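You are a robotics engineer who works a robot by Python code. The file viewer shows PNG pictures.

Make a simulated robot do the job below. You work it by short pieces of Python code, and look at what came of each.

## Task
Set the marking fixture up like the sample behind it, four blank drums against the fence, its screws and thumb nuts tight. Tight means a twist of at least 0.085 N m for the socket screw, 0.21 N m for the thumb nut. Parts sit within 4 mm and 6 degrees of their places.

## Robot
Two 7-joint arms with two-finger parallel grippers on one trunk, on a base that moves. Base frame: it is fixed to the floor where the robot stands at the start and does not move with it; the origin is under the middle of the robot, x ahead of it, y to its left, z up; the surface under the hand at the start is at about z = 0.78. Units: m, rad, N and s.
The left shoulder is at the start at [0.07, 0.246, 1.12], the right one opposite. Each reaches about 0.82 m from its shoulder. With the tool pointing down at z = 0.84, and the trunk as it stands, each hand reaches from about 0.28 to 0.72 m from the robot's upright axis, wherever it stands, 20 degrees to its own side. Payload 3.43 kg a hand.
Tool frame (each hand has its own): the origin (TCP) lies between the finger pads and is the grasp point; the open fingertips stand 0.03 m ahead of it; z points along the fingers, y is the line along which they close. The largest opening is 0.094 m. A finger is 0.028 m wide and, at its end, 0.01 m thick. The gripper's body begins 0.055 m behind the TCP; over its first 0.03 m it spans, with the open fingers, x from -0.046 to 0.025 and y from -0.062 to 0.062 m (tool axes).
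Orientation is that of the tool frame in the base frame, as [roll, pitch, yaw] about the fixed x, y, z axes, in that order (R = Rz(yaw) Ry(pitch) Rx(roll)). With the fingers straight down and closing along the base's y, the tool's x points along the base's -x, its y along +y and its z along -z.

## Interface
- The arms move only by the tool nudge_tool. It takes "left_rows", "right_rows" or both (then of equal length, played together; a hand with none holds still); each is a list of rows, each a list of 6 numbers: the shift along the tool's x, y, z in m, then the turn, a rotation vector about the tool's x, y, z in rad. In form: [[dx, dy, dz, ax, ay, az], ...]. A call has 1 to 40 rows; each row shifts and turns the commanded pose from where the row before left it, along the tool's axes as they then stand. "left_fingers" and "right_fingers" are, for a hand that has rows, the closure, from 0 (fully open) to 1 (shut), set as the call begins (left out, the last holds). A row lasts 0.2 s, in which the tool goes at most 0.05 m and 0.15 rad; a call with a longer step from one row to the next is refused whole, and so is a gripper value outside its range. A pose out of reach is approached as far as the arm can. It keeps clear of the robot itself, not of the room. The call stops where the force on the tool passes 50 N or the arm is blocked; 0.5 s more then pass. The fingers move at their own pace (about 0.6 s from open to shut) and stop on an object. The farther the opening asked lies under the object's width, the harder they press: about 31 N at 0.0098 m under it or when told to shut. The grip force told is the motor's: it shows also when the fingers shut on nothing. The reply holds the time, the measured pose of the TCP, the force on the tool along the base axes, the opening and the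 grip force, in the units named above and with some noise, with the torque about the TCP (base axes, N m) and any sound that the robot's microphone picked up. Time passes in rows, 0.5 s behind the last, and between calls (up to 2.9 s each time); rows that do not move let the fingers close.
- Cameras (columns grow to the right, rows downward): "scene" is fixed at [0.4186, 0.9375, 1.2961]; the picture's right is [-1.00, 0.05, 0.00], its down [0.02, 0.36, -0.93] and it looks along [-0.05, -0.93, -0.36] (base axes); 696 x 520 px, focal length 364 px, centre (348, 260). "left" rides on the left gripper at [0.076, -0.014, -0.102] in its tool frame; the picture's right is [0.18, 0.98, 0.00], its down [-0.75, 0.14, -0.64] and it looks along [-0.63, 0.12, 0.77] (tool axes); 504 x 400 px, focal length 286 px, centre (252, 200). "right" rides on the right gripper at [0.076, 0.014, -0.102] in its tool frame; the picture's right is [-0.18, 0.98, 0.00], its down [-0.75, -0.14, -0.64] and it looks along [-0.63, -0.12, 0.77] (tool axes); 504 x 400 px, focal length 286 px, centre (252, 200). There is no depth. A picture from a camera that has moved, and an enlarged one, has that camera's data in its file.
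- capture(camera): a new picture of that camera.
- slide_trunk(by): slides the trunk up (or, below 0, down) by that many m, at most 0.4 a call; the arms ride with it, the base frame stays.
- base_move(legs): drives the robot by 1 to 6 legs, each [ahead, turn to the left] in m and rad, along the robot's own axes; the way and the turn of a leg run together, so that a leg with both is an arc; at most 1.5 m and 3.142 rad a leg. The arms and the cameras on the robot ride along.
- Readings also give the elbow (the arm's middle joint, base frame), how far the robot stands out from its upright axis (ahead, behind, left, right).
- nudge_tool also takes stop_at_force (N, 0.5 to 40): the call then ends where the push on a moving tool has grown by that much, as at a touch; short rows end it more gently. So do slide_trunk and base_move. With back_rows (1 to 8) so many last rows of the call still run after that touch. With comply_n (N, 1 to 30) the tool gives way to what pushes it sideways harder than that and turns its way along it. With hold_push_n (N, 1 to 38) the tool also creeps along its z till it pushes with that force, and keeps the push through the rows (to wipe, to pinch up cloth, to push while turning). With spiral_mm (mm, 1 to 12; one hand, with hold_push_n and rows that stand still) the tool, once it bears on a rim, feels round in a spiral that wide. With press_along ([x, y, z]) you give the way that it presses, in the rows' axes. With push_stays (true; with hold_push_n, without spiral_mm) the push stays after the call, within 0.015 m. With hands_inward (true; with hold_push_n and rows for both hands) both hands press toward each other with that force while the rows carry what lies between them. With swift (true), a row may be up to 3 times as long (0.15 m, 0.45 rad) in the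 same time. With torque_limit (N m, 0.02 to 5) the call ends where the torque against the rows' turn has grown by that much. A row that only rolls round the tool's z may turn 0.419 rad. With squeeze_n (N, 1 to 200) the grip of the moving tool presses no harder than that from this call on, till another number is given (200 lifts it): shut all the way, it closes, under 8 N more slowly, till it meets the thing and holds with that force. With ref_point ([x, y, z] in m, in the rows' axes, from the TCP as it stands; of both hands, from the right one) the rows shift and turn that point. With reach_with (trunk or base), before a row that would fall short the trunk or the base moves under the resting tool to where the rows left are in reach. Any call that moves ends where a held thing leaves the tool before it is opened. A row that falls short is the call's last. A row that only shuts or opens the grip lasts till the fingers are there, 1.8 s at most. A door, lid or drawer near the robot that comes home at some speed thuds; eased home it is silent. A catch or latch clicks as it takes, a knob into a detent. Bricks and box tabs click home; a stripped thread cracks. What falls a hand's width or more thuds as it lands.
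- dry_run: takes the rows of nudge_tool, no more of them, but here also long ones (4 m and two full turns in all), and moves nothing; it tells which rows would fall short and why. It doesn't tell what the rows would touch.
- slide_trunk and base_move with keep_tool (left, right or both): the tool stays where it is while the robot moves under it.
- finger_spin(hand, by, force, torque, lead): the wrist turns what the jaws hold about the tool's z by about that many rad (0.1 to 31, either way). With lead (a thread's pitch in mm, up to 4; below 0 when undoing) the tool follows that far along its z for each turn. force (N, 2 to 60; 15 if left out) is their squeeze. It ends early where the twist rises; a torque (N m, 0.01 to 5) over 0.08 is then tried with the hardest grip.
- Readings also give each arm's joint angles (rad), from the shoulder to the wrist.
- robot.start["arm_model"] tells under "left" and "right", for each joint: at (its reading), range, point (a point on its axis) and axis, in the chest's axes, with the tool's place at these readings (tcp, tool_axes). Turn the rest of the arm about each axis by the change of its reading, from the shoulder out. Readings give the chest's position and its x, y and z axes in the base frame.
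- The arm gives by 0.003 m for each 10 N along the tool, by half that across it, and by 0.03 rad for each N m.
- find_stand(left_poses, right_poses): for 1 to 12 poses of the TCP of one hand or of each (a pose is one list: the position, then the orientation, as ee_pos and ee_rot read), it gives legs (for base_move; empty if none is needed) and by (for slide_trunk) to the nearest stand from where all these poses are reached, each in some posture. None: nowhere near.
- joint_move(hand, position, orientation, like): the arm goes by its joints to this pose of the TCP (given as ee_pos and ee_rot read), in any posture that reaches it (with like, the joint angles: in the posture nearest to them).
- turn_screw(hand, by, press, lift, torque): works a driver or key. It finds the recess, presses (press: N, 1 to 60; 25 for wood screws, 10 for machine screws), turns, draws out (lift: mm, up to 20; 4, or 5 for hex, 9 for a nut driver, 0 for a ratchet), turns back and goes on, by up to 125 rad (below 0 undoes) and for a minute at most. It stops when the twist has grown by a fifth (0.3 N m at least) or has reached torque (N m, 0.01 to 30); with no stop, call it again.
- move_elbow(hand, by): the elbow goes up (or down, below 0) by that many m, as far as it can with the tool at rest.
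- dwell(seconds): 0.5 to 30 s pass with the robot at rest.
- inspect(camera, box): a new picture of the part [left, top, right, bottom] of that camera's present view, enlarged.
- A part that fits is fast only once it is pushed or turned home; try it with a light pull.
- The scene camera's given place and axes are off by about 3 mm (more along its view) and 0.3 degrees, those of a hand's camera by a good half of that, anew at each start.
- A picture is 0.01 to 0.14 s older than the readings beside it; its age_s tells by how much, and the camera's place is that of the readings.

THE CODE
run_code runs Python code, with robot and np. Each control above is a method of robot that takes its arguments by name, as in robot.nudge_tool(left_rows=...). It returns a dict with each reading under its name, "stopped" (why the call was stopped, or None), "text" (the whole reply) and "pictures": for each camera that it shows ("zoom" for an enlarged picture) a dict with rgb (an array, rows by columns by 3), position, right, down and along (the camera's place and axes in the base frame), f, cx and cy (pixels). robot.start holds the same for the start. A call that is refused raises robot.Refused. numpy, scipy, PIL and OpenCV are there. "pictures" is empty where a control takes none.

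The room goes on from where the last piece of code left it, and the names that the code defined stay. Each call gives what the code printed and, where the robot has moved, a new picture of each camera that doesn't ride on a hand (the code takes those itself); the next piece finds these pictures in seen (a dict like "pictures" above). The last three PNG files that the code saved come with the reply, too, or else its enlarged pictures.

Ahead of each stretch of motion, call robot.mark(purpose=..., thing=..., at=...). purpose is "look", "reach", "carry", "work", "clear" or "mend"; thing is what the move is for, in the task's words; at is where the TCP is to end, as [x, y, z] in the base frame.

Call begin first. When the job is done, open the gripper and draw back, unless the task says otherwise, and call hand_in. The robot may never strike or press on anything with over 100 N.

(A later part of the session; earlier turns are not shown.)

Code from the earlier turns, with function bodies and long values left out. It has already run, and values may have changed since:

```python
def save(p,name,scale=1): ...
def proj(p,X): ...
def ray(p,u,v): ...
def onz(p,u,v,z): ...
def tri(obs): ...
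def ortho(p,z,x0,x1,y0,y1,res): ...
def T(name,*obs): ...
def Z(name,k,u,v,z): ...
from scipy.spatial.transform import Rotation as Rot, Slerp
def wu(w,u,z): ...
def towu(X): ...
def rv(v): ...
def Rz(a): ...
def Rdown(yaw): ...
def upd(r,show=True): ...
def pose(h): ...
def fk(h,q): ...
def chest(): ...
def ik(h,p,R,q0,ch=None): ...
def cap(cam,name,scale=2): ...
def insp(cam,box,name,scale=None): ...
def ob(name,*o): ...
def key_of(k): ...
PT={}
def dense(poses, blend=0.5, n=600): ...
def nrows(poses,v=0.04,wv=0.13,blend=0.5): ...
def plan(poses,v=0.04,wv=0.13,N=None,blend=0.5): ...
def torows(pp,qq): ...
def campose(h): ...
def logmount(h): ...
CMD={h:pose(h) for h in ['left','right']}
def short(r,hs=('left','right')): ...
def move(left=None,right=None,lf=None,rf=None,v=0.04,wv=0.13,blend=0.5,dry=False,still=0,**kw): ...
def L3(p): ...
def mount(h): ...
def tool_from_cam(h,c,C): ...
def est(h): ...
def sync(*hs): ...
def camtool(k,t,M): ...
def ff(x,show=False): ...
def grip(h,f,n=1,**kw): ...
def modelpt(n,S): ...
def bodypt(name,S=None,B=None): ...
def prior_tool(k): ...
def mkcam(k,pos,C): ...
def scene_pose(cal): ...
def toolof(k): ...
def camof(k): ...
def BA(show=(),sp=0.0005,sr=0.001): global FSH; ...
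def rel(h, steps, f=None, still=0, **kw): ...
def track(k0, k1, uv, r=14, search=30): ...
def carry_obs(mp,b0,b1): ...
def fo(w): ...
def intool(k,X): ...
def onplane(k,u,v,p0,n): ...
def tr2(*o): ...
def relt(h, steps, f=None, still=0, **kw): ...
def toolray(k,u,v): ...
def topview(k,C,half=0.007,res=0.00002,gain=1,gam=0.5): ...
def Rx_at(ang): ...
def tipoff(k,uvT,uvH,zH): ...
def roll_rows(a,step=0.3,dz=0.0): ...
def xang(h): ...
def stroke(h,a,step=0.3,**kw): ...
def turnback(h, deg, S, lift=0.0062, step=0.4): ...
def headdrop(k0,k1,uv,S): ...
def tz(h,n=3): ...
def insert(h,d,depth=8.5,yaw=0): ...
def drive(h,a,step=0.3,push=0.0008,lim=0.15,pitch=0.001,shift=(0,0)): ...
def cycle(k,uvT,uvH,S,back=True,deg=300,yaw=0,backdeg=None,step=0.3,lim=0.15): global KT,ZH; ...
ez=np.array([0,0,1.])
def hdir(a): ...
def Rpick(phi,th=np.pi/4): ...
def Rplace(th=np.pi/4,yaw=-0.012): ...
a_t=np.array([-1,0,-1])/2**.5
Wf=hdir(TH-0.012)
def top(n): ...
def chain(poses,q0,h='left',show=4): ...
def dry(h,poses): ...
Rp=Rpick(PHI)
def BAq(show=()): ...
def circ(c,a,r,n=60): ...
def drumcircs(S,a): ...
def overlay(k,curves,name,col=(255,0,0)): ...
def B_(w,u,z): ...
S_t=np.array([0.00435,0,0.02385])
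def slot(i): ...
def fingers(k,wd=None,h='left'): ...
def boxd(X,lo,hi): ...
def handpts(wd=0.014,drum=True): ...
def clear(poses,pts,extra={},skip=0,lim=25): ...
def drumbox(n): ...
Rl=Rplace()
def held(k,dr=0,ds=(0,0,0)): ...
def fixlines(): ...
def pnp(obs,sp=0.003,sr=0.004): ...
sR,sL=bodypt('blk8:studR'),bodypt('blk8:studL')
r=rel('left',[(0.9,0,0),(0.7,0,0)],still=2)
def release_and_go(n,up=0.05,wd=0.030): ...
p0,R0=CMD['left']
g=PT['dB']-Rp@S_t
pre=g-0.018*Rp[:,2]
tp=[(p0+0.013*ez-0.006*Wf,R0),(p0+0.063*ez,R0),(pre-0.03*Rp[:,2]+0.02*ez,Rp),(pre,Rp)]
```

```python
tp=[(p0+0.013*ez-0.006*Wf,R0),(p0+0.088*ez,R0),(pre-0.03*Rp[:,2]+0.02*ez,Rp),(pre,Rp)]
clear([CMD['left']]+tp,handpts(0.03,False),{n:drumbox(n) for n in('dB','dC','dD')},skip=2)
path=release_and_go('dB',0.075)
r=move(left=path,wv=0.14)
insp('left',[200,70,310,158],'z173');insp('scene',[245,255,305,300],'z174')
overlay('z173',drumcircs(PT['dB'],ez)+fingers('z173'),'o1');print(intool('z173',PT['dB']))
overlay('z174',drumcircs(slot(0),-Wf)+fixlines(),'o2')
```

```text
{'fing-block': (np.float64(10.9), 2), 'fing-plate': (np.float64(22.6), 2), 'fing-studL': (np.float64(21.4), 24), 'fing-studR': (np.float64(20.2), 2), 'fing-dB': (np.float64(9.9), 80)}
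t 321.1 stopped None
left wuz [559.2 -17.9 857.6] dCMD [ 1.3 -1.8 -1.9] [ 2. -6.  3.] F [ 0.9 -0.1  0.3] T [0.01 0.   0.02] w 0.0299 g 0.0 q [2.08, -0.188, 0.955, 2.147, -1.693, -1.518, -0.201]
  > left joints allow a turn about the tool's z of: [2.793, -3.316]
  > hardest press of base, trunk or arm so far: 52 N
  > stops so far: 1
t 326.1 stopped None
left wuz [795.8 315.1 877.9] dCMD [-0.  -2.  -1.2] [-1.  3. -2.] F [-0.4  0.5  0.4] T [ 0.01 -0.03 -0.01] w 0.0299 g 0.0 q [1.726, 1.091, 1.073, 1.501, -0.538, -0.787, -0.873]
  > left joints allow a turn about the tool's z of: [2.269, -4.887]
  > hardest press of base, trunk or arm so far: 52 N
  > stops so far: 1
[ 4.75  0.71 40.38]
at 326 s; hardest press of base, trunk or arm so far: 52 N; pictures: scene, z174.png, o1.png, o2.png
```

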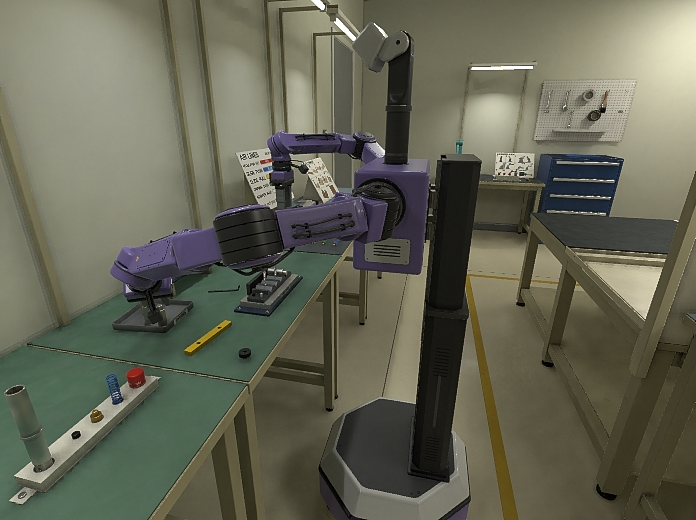

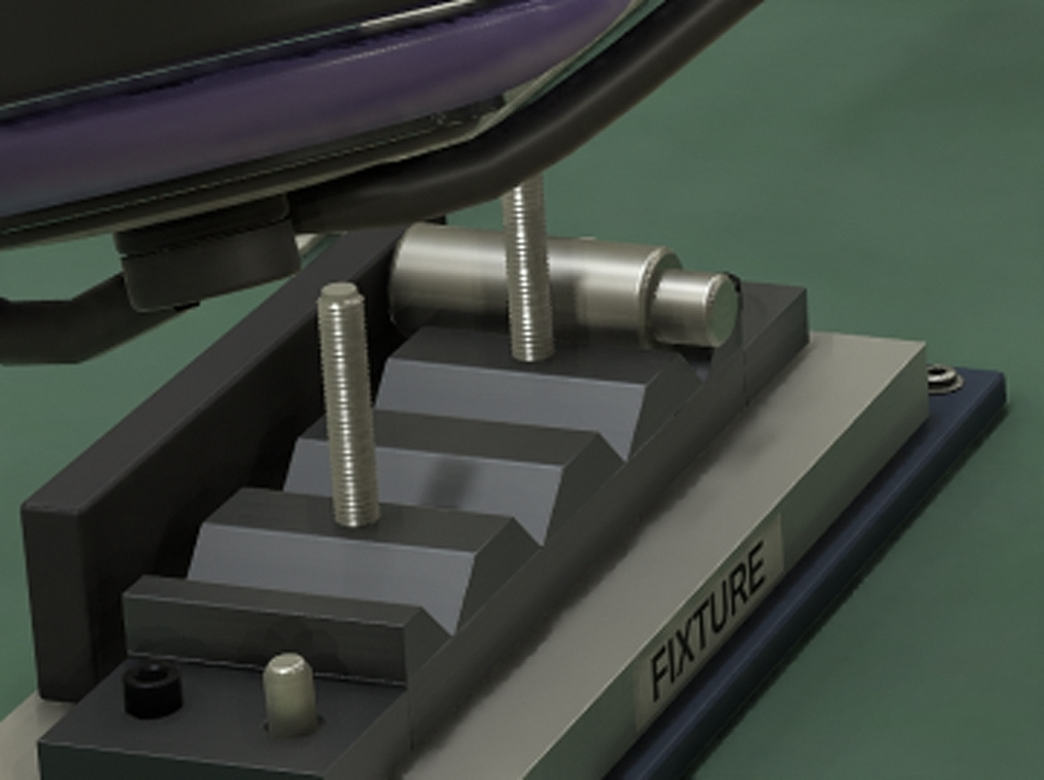

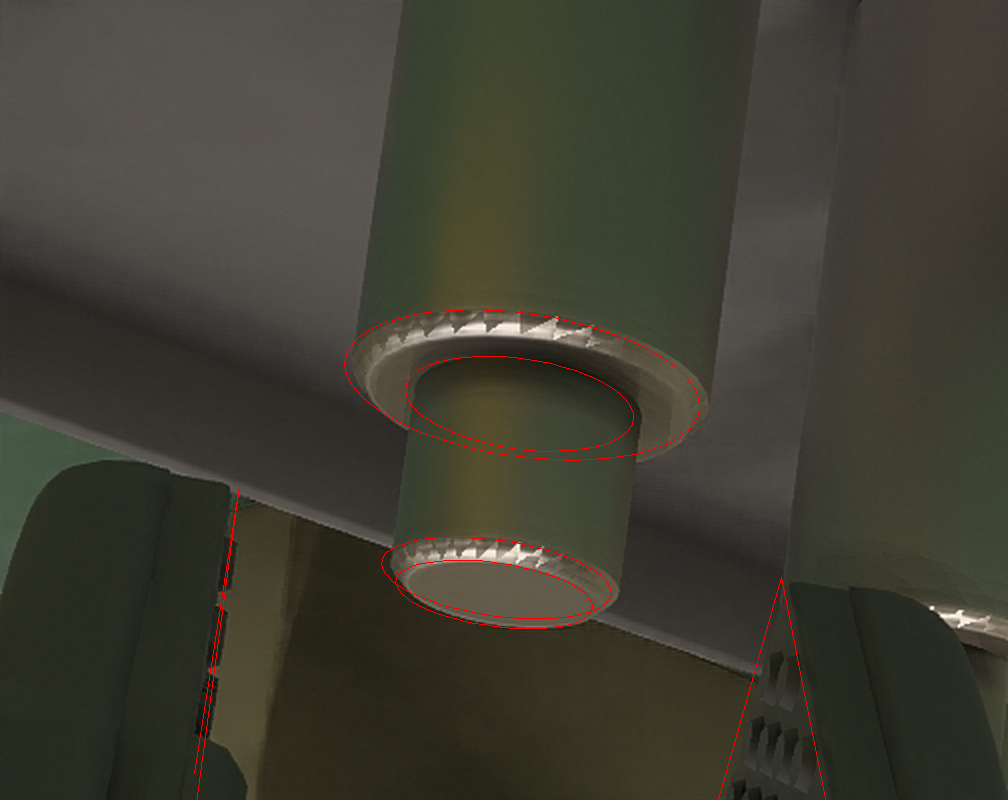

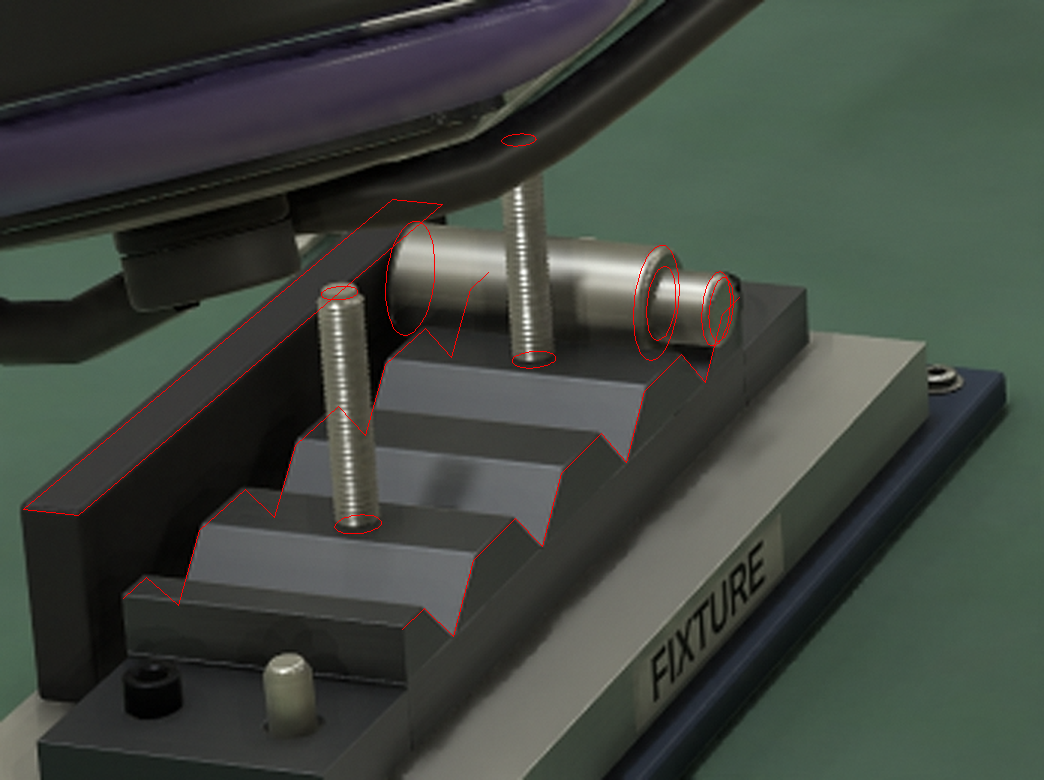

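```python
S_g=np.array([0.00465,0,0.02415])
def takedrum(d,nm):
    d=np.array(d,float)
    r=relt('left',[d*f for f in (0.35,0.4,0.25)])
    r=grip('left',1.0,squeeze_n=200)
    insp('left',[200,80,310,168],nm);p,R=toolof(nm)
    overlay(nm,drumcircs(p+R@S_g,R@a_t)+fingers(nm),'o1')
takedrum(intool('z173',PT['dB'])+[0,0.45,0]-S_g*1e3,'z175')
```

```text
t 327.0 stopped None
left wuz [803.5 306.5 868.6] dCMD [0.5 0.2 0.4] [-0. -1. -1.] F [-0.6 -0.1  1. ] T [ 0.03 -0.   -0.03] w 0.0299 g 0.2 q [1.695, 1.049, 1.077, 1.471, -0.529, -0.756, -0.894]
  > left joints allow a turn about the tool's z of: [2.269, -4.887]
  > hardest press of base, trunk or arm so far: 52 N
  > stops so far: 1
t 327.6 stopped None
left wuz [803.6 306.6 868.5] dCMD [0.6 0.3 0.3] [-0. -1.  1.] F [-0.3  1.   0. ] T [ 0.03 -0.01  0.01] w 0.0134 g 31.0 q [1.695, 1.049, 1.077, 1.471, -0.527, -0.756, -0.894]
  > left joints allow a turn about the tool's z of: [2.269, -4.887]
  > hardest press of base, trunk or arm so far: 52 N
  > stops so far: 1
at 328 s; hardest press of base, trunk or arm so far: 52 N; pictures: scene, z175.png, o1.png
```

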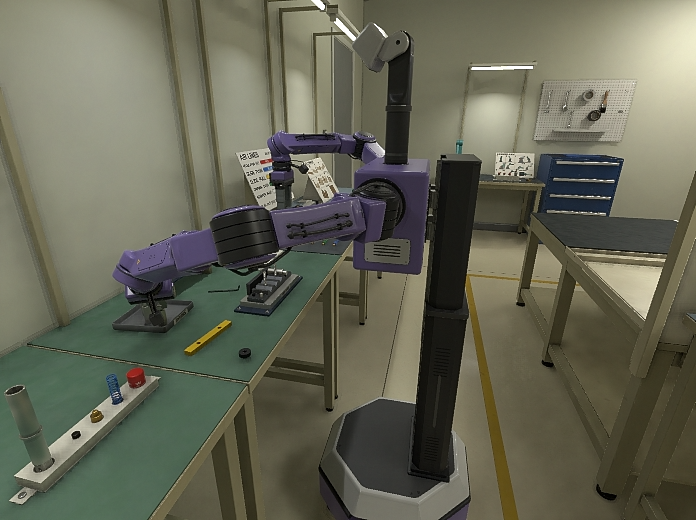

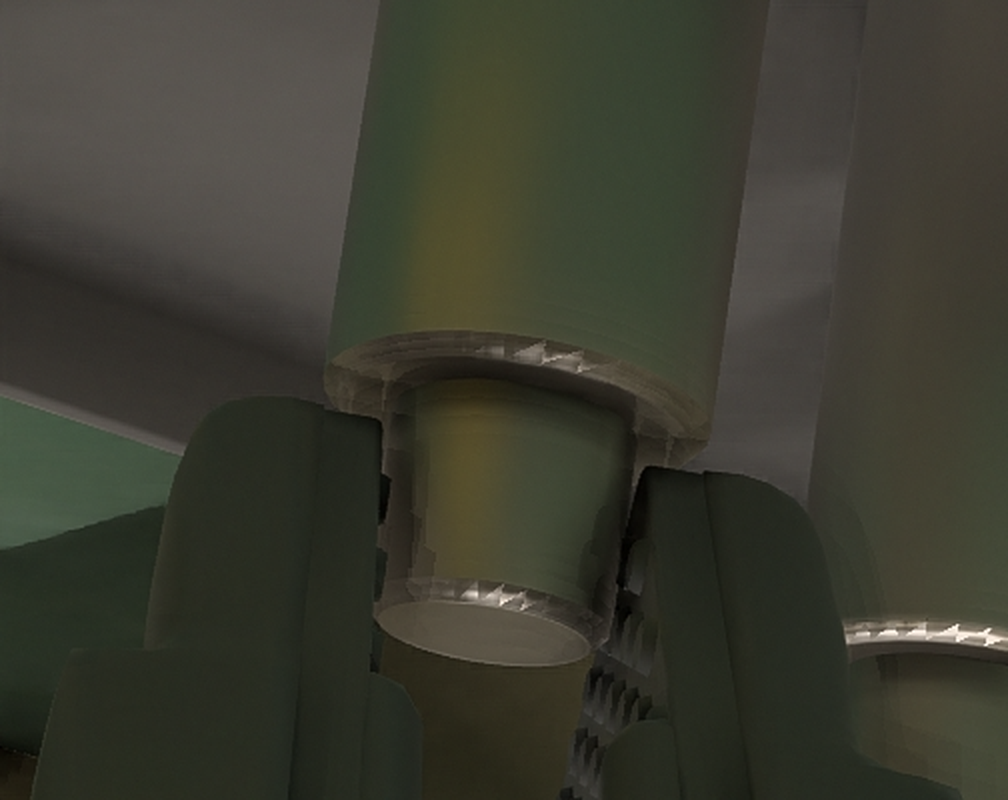

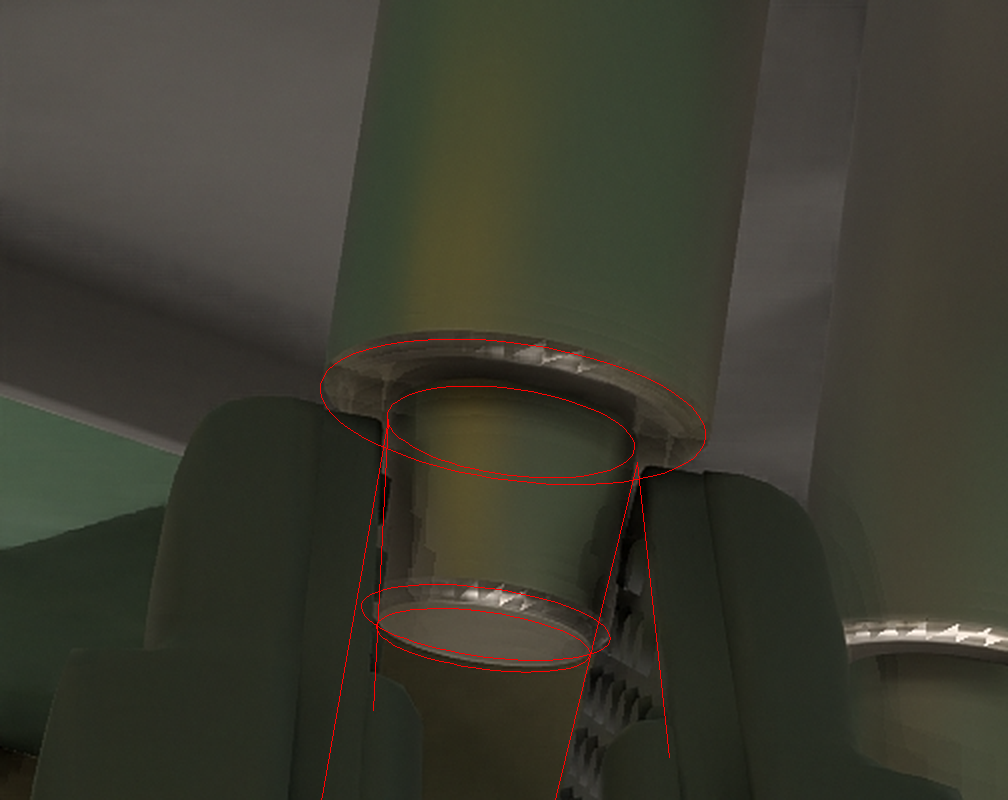

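```python
def carrypath(i,rest,hi=0.08,lo=0.016):
    sync('left');p0,R0=CMD['left'];pl=slot(i)-Rl@S_g
    path=[(p0+0.06*ez,R0),(pl+hi*ez-0.006*Wf,Rl),(pl+lo*ez-0.006*Wf,Rl)]
    clear([CMD['left']]+path,handpts(),{n:drumbox(n) for n in rest},skip=6);move(left=path,dry=True,wv=0.125)
    return path,pl
path,pl=carrypath(1,['dC','dD'])
```

```text
{'fing-block': (np.float64(15.4), 80), 'fing-studL': (np.float64(20.5), 61), 'fing-studR': (np.float64(21.5), 78), 'drum-fence': (np.float64(6.4), 80), 'drum-block': (np.float64(9.7), 80), 'drum-studR': (np.float64(5.0), 78)}
25 every row is in reach
at 328 s; hardest press of base, trunk or arm so far: 52 N; pictures: scene
```

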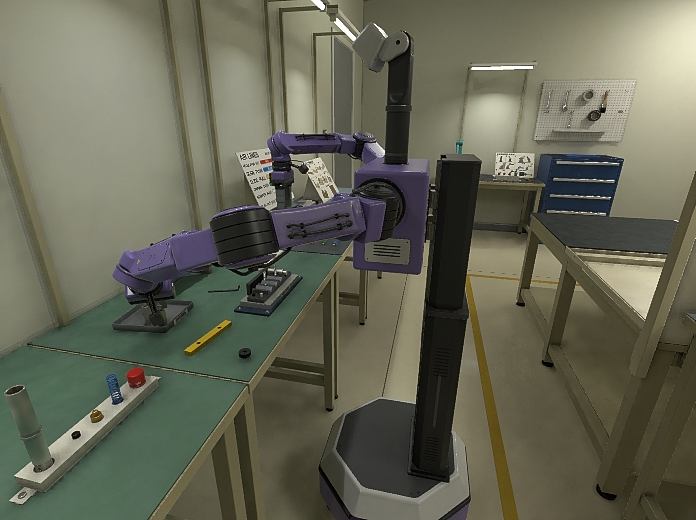

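```python
path[-1]=(pl+0.03*ez-0.006*Wf,Rl)
robot.mark(purpose='carry',thing='blank drum',at=L3(pl))
r=move(left=path,wv=0.125)
cap('left','l8');insp('left',[170,0,340,135],'z176');insp('scene',[245,250,305,295],'z177')
S,a=held('z176',0.06,-a_t*0.8);print(towu(S)*1e3,towu(a),towu(slot(1))*1e3)
for k,n in(('z177','o1'),('z176','o2'),('l8','o3')): overlay(k,drumcircs(S,a)+fixlines(),n)
```

```text
t 332.9 stopped None
left wuz [558.9  18.5 875.6] dCMD [ 0.3 -1.3  0.2] [-1.  4. -1.] F [-0.1 -0.1 -1.6] T [-0.02  0.09 -0.01] w 0.0134 g 31.0 q [2.157, -0.082, 0.934, 2.278, -1.723, -1.487, -0.199]
  > left joints allow a turn about the tool's z of: [2.793, -3.316]
  > hardest press of base, trunk or arm so far: 52 N
  > stops so far: 1
[579.589   20.1196 861.7551] [-0.9978  0.0134  0.0642] [584.9894  19.4815 831.6   ]
at 333 s; hardest press of base, trunk or arm so far: 52 N; pictures: scene, o1.png, o2.png, o3.png
```

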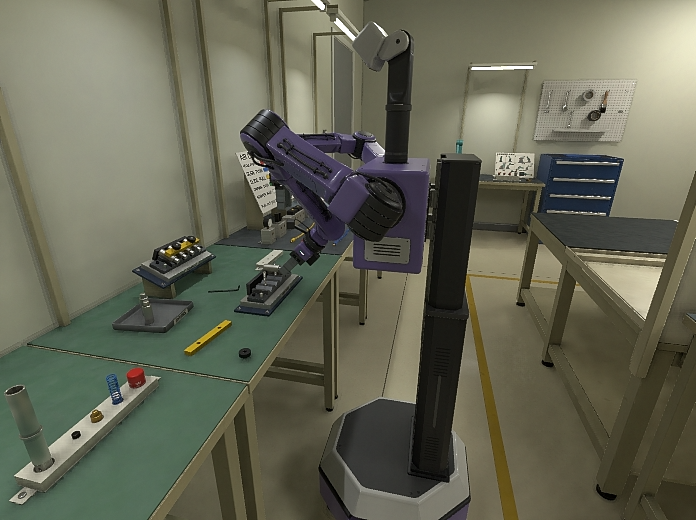

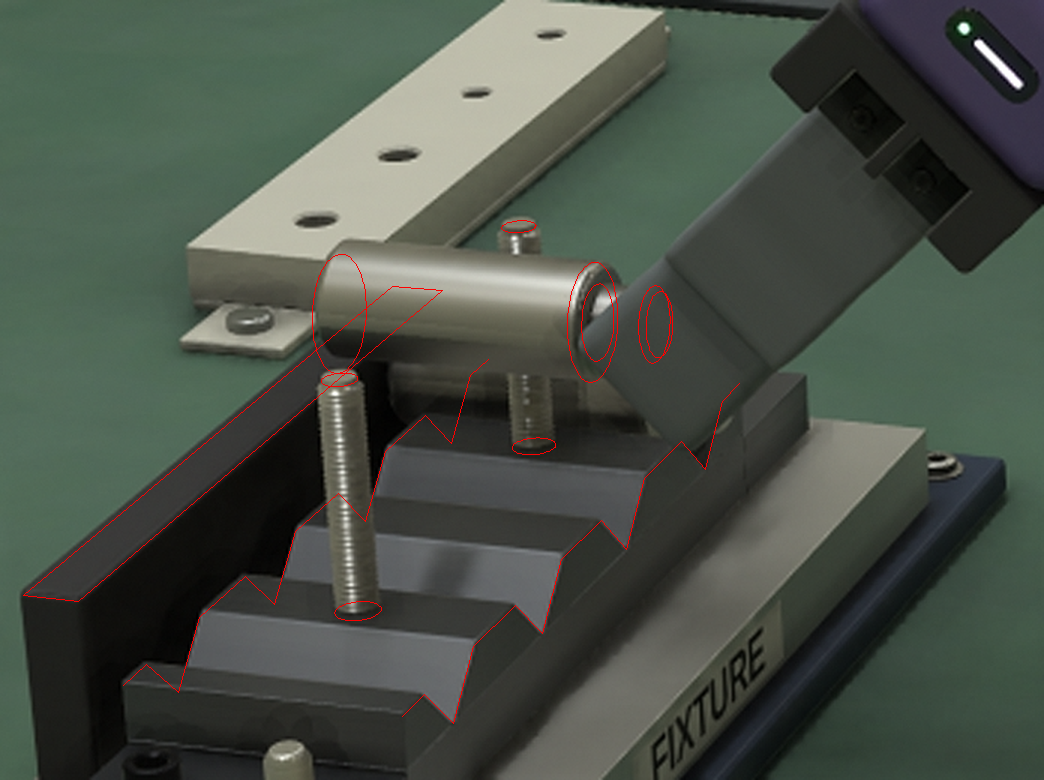

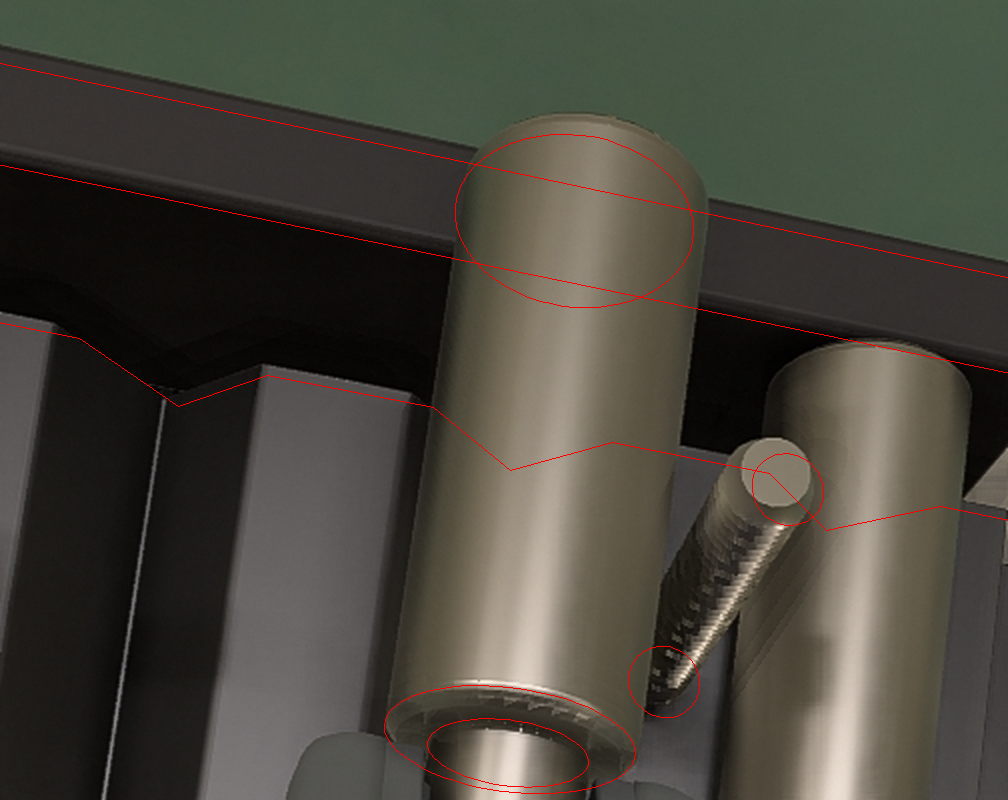

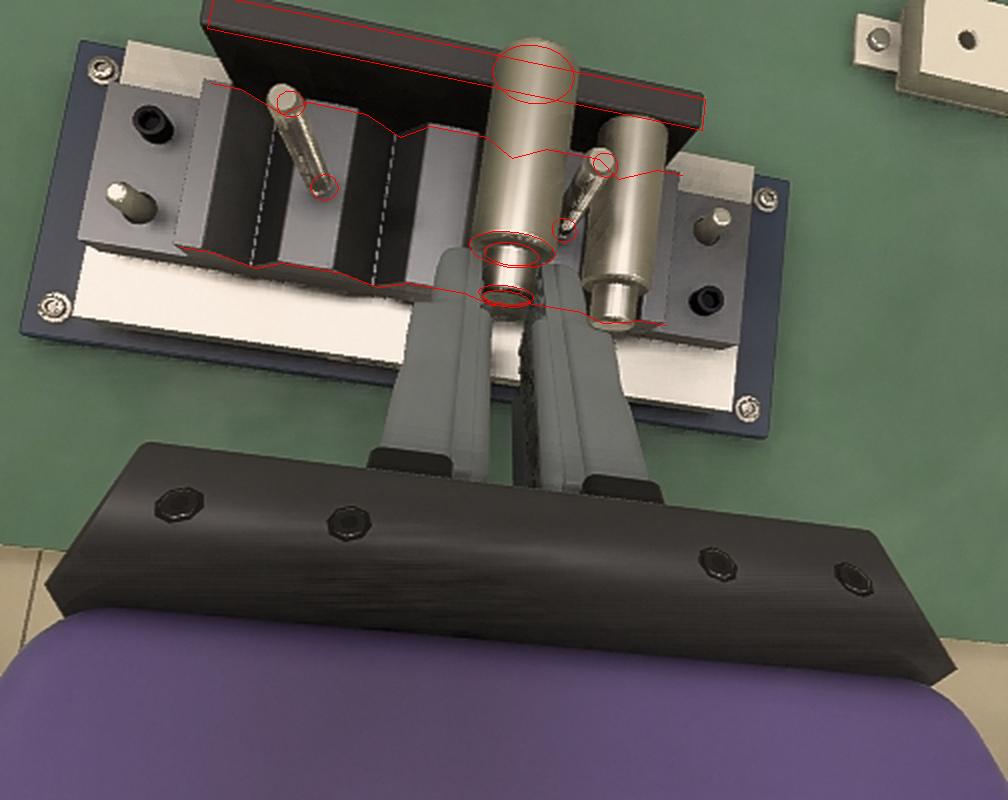

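```python
def held(k,dr=0,ds=(0,0,0),yw=0):
    p,R=toolof(k);piv=S_t-a_t*0.005+np.array(ds)/1e3;a=rv(np.array([0,-dr,0]))@a_t+np.array([0,-yw,0]);a/=np.linalg.norm(a)
    return p+R@(piv+a*0.005),R@a
x=pnp([('z176',776,471,sR),('l8',283,97,sL),('l8',708,299,PT['scrR']),('l8',149,120,PT['scrL']),('z176',264,366,B_(25.8,9,826.1)),('z176',415,394,B_(25.8,-9,826.1)),('l8',118,192,PT['pinL'])])
S,a=held('z176',0.012,-a_t*0.8+[0,0.35,0],0.008);print(towu(S)*1e3,towu(a),towu(slot(1))*1e3)
for k,n in(('z177','o1'),('z176','o2')): overlay(k,drumcircs(S,a)+fixlines(),n)
```

```text
off [-1.2 -1.5  0.4] [-2.7 -4.5  0. ] res [-1.7  0.9  1.4  0.8  5.9 -3.2 -3.9 -5.9 -5.2  0.8  2.   3.1  5.2 -0.1]
[578.4599  18.2689 861.9633] [-0.9997  0.0214  0.0117] [584.9894  19.4815 831.6   ]
at 333 s; hardest press of base, trunk or arm so far: 52 N; pictures: o1.png, o2.png
```

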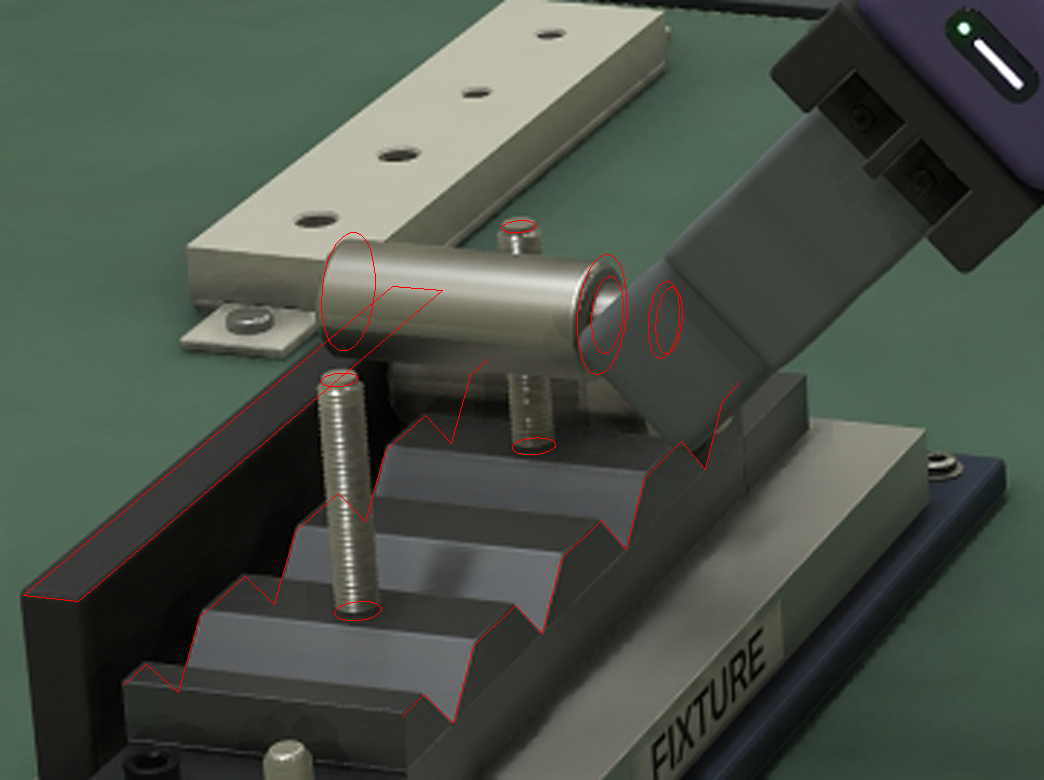

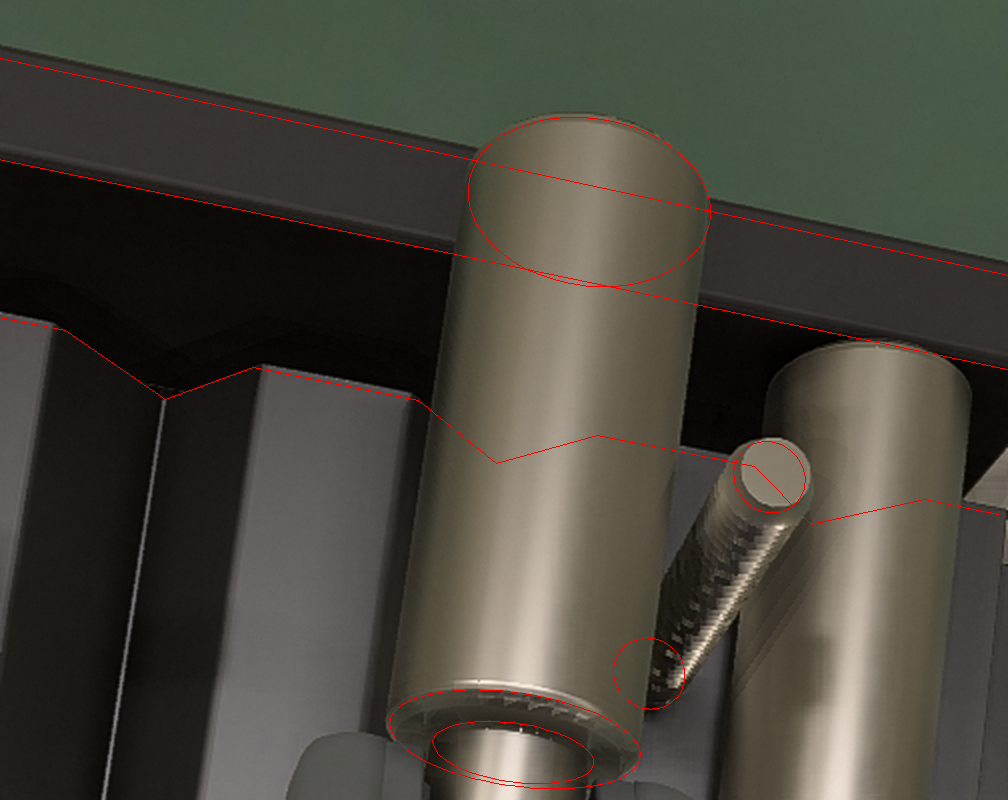

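```python
def setdrum(du,dz,dw,yaw=0,nm=('a','b'),i=1):
    d0=dw-3.0
    rows=[(d0*a,du*a,dz*b,0,0,yaw*a) for a,b in ((0.4,0.24),(0.4,0.36),(0.2,0.25),(0,0.11),(0,0.04))]
    r=rel('left',rows+[(1.2,0,0),(1.3,0,0),(1.1,0,0),(0.8,0,0)],still=2);print('mean F',towu(np.array(r.get('left_mean force'))))
    insp('left',[170,0,340,135],nm[0]);insp('scene',[245,262,305,307],nm[1])
    overlay(nm[1],sum([drumcircs(slot(j)-0.0006*Wf,-Wf) for j in range(i+1)],[]),'o1')
setdrum(1.3,-29.3,5.6,8,('z178','z179'),1)
```

```text
t 335.2 stopped None
left wuz [563.   20.2 846. ] dCMD [-2.9 -1.5 -0. ] [ 3. -7. -2.] F [-3.4 -1.5  0.4] T [-0.02  0.03 -0.12] w 0.0134 g 31.3 q [2.096, -0.141, 0.86, 2.227, -1.794, -1.475, -0.143]
  > left joints allow a turn about the tool's z of: [2.094, -3.316]
  > hardest press of base, trunk or arm so far: 52 N
  > stops so far: 1
mean F [-2.9965 -0.4514 -0.26  ]
at 335 s; hardest press of base, trunk or arm so far: 52 N; pictures: scene, z178.png, z179.png, o1.png
```

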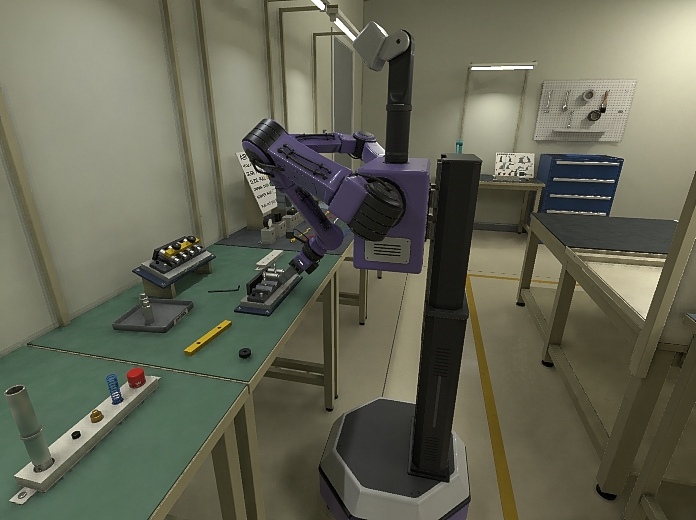

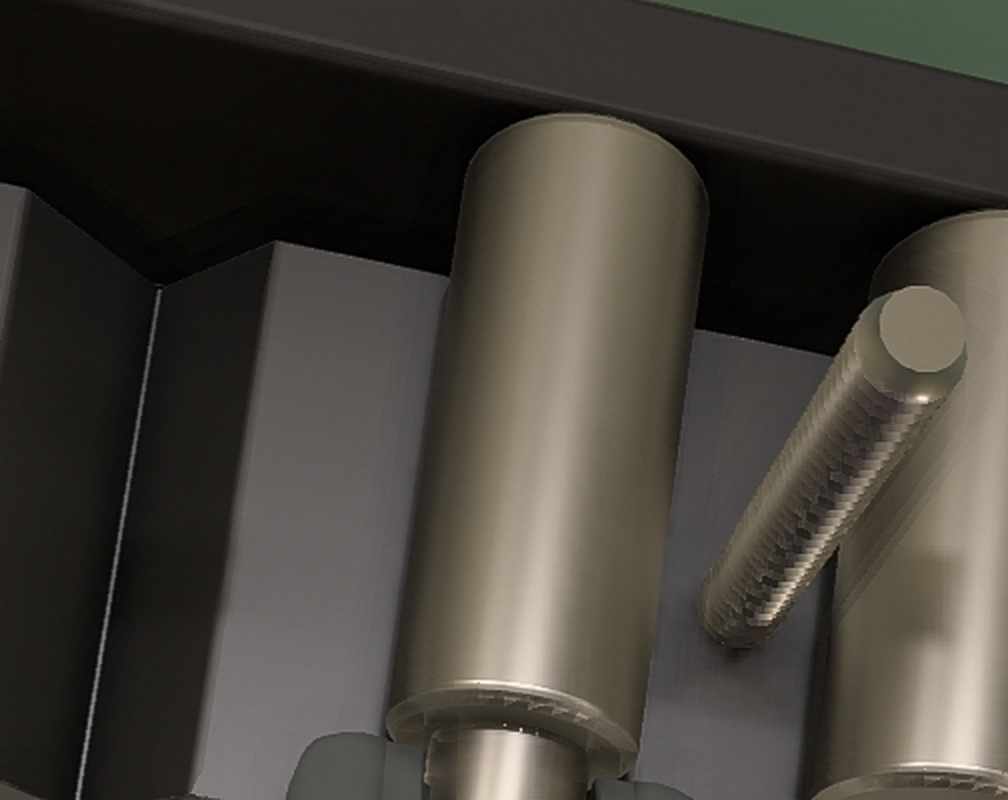

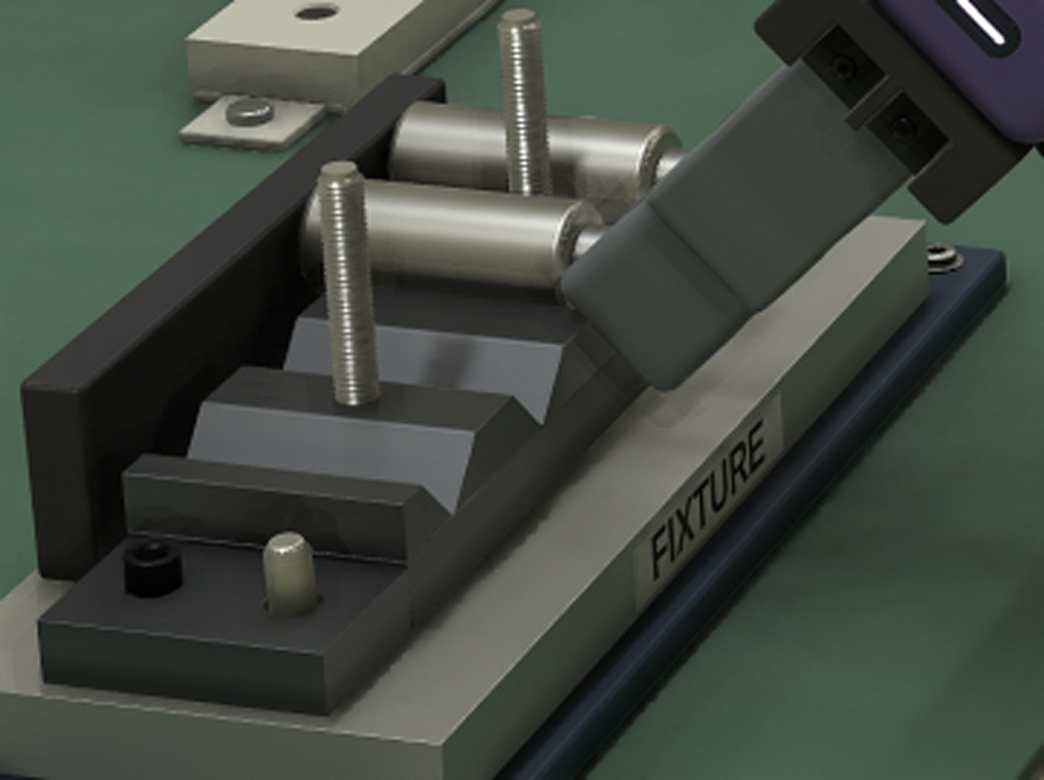

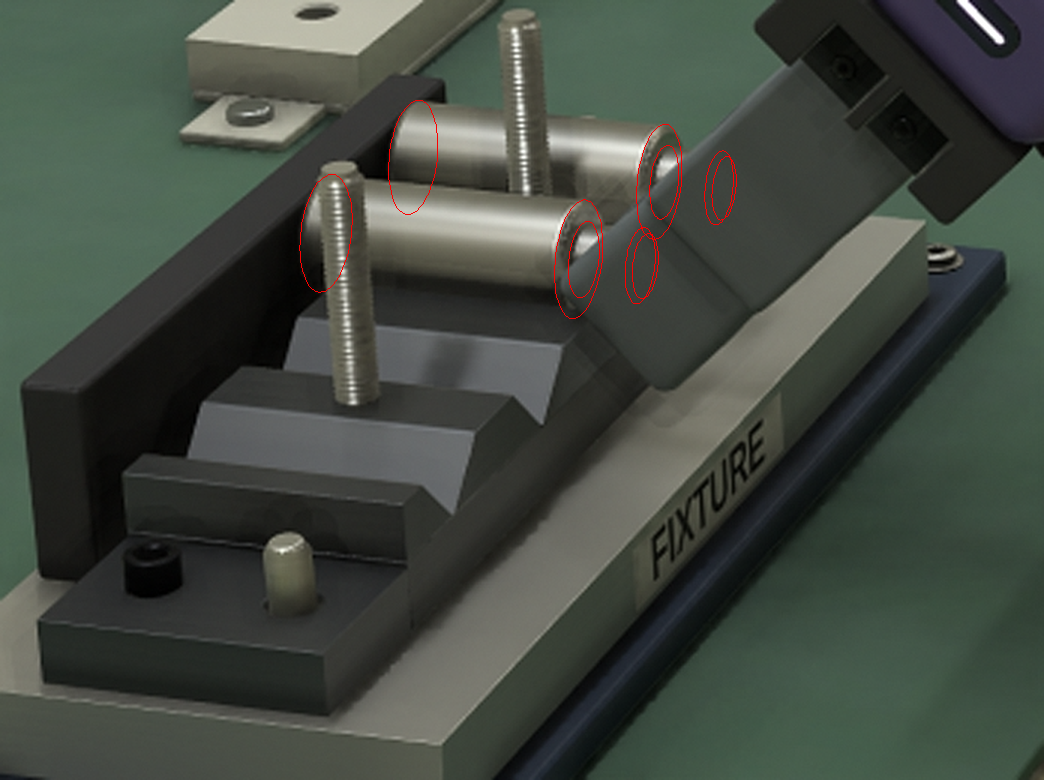

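```python
def nextdrum(n,rest,nm,up=0.075):
    sync('left');p0,R0=CMD['left'];g=PT[n]-Rp@S_t;pre=g-0.018*Rp[:,2]
    tp=[(p0+0.013*ez-0.006*Wf,R0),(p0+(0.013+up)*ez,R0),(pre-0.03*Rp[:,2]+0.02*ez,Rp),(pre,Rp)]
    clear([CMD['left']]+tp,handpts(0.03,False),{n:drumbox(n) for n in rest},skip=2)
    pp=np.array([p0]+[p for p,R in tp]);qq=Rot.from_matrix(np.array([R0]+[R for p,R in tp]))
    t=robot.dry_run(left_rows=torows(pp,qq))['text'];print(t)
    if 'every row' not in t: return
    path=release_and_go(n,up,0.026)
    r=move(left=path,wv=0.14,lf=fo(0.031))
    insp('scene',[245,262,305,307],nm[1]);insp('left',[200,70,310,158],nm[0])
    overlay(nm[0],drumcircs(PT[n],ez)+fingers(nm[0]),'o1');print(intool(nm[0],PT[n]))
nextdrum('dC',['dC','dD'],('z180','z181'))
```

```text
{'fing-block': (np.float64(10.6), 2), 'fing-plate': (np.float64(21.9), 2), 'fing-studR': (np.float64(20.5), 2), 'fing-dC': (np.float64(9.9), 80)}
every row is in reach
t 337.6 stopped None
left wuz [561.   21.2 858.7] dCMD [ 3.  -0.  -0.2] [-0. -1.  2.] F [-1.1 -0.7 -0.2] T [-0.01  0.04  0.02] w 0.0263 g 0.0 q [2.135, -0.129, 0.89, 2.255, -1.758, -1.48, -0.148]
  > left joints allow a turn about the tool's z of: [2.618, -3.316]
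  > hardest press of base, trunk or arm so far: 52 N
  > stops so far: 1
t 342.6 stopped None
left wuz [845.8 305.5 877.9] dCMD [ 0.2 -0.4 -1.2] [-1.  2. -0.] F [-0.3  0.3 -0.4] T [ 0.   -0.01  0.02] w 0.0312 g 0.1 q [1.681, 0.908, 1.08, 1.257, -0.389, -0.833, -0.948]
  > left joints allow a turn about the tool's z of: [2.269, -4.712]
  > hardest press of base, trunk or arm so far: 52 N
  > stops so far: 1
[ 2.91  0.31 41.23]
at 343 s; hardest press of base, trunk or arm so far: 52 N; pictures: scene, z181.png, z180.png, o1.png
```

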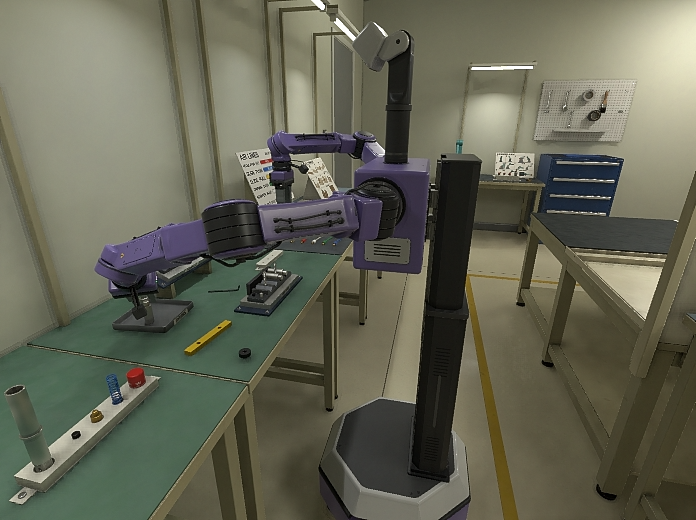

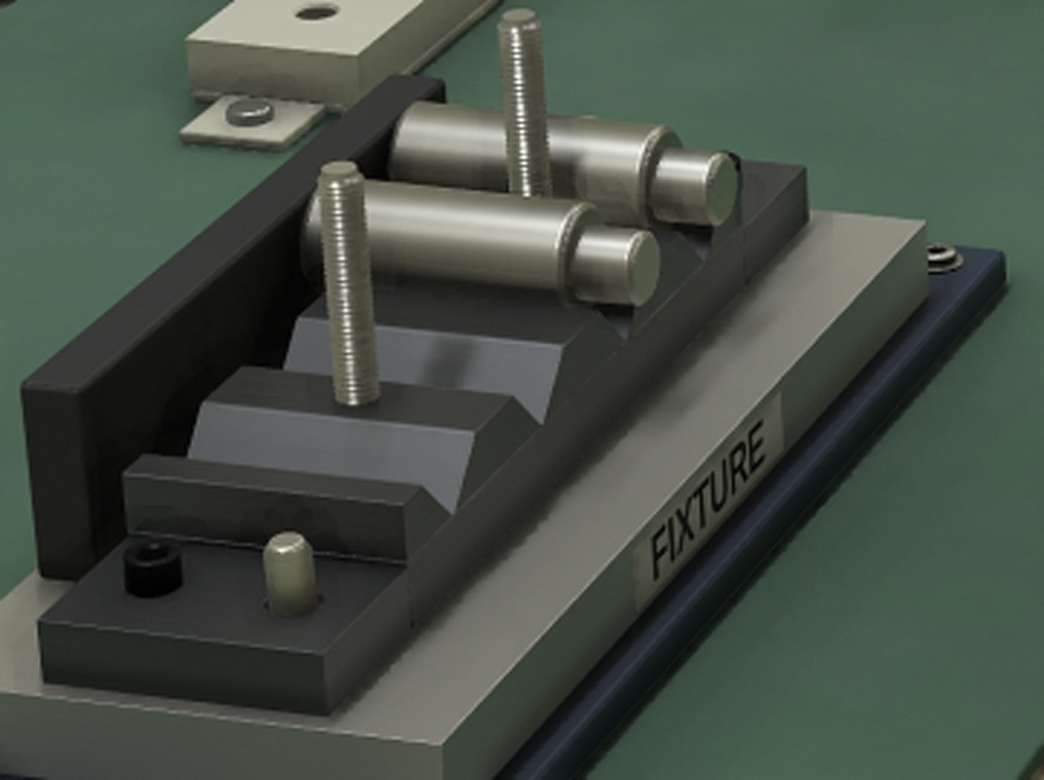

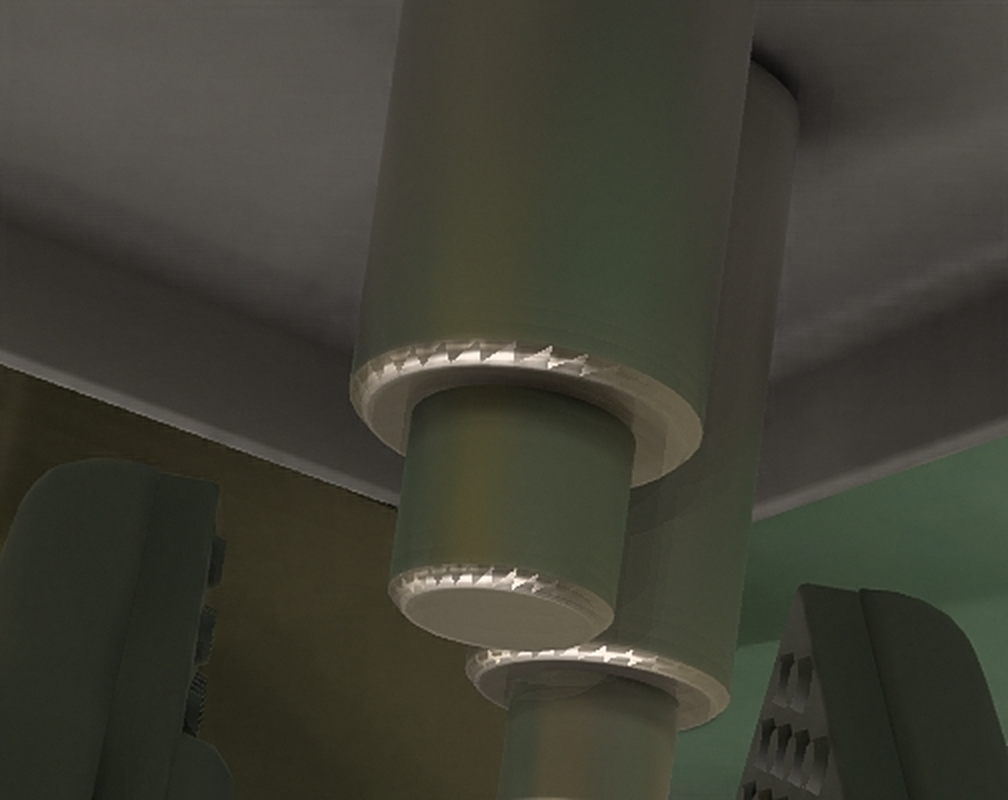

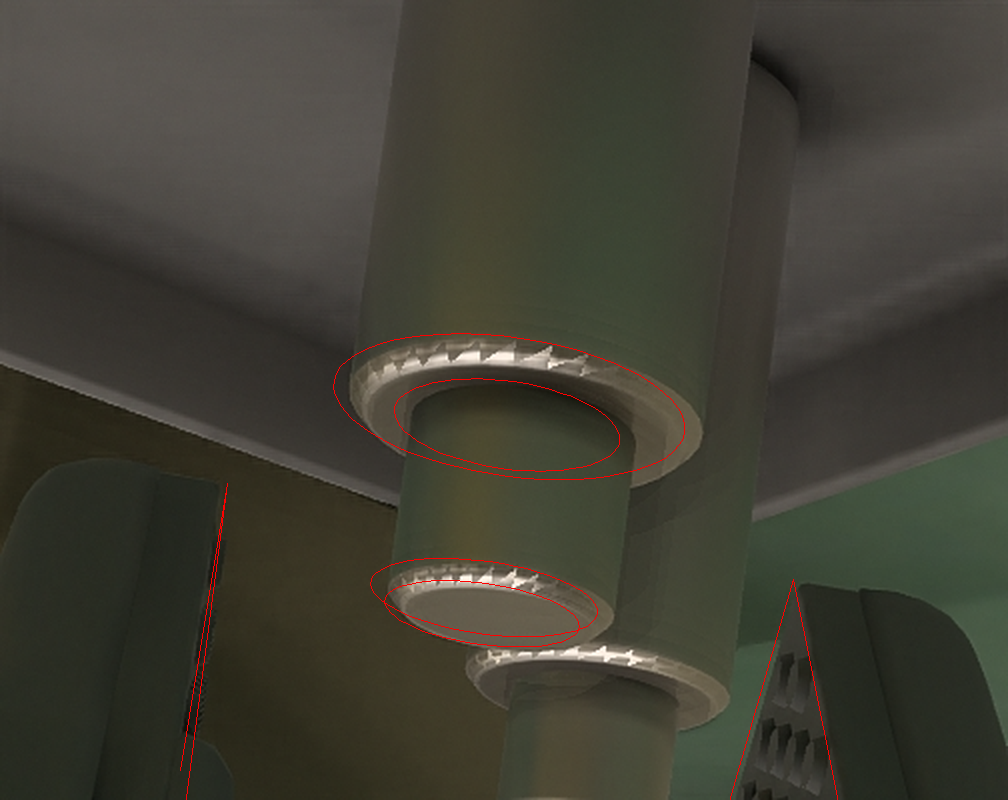

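```python
takedrum(intool('z180',PT['dC'])+[-0.15,0.95,-0.05]-S_g*1e3,'z182')
path,pl=carrypath(2,['dD'],hi=0.075,lo=0.03)
```

```text
t 343.6 stopped None
left wuz [854.7 294.6 868.1] dCMD [ 0.6 -0.4  0.1] [ 1.  0. -1.] F [-0.3  0.2 -0.1] T [ 0.03 -0.03 -0.02] w 0.0312 g 0.1 q [1.634, 0.866, 1.117, 1.213, -0.4, -0.827, -0.948]
  > left joints allow a turn about the tool's z of: [2.269, -4.712]
  > hardest press of base, trunk or arm so far: 52 N
  > stops so far: 1
t 344.2 stopped None
left wuz [854.8 294.3 868.2] dCMD [ 0.8 -0.7  0.2] [1. 0. 1.] F [-0.1  0.5 -0.4] T [-0.03 -0.01  0.01] w 0.0131 g 30.8 q [1.634, 0.864, 1.117, 1.211, -0.4, -0.827, -0.946]
  > left joints allow a turn about the tool's z of: [2.269, -4.712]
  > hardest press of base, trunk or arm so far: 52 N
  > stops so far: 1
{'fing-block': (np.float64(24.5), 80), 'fing-studL': (np.float64(21.3), 66), 'drum-fence': (np.float64(12.3), 80), 'drum-block': (np.float64(23.7), 80), 'drum-studL': (np.float64(4.9), 79)}
24 every row is in reach
at 344 s; hardest press of base, trunk or arm so far: 52 N; pictures: scene, z182.png, o1.png
```

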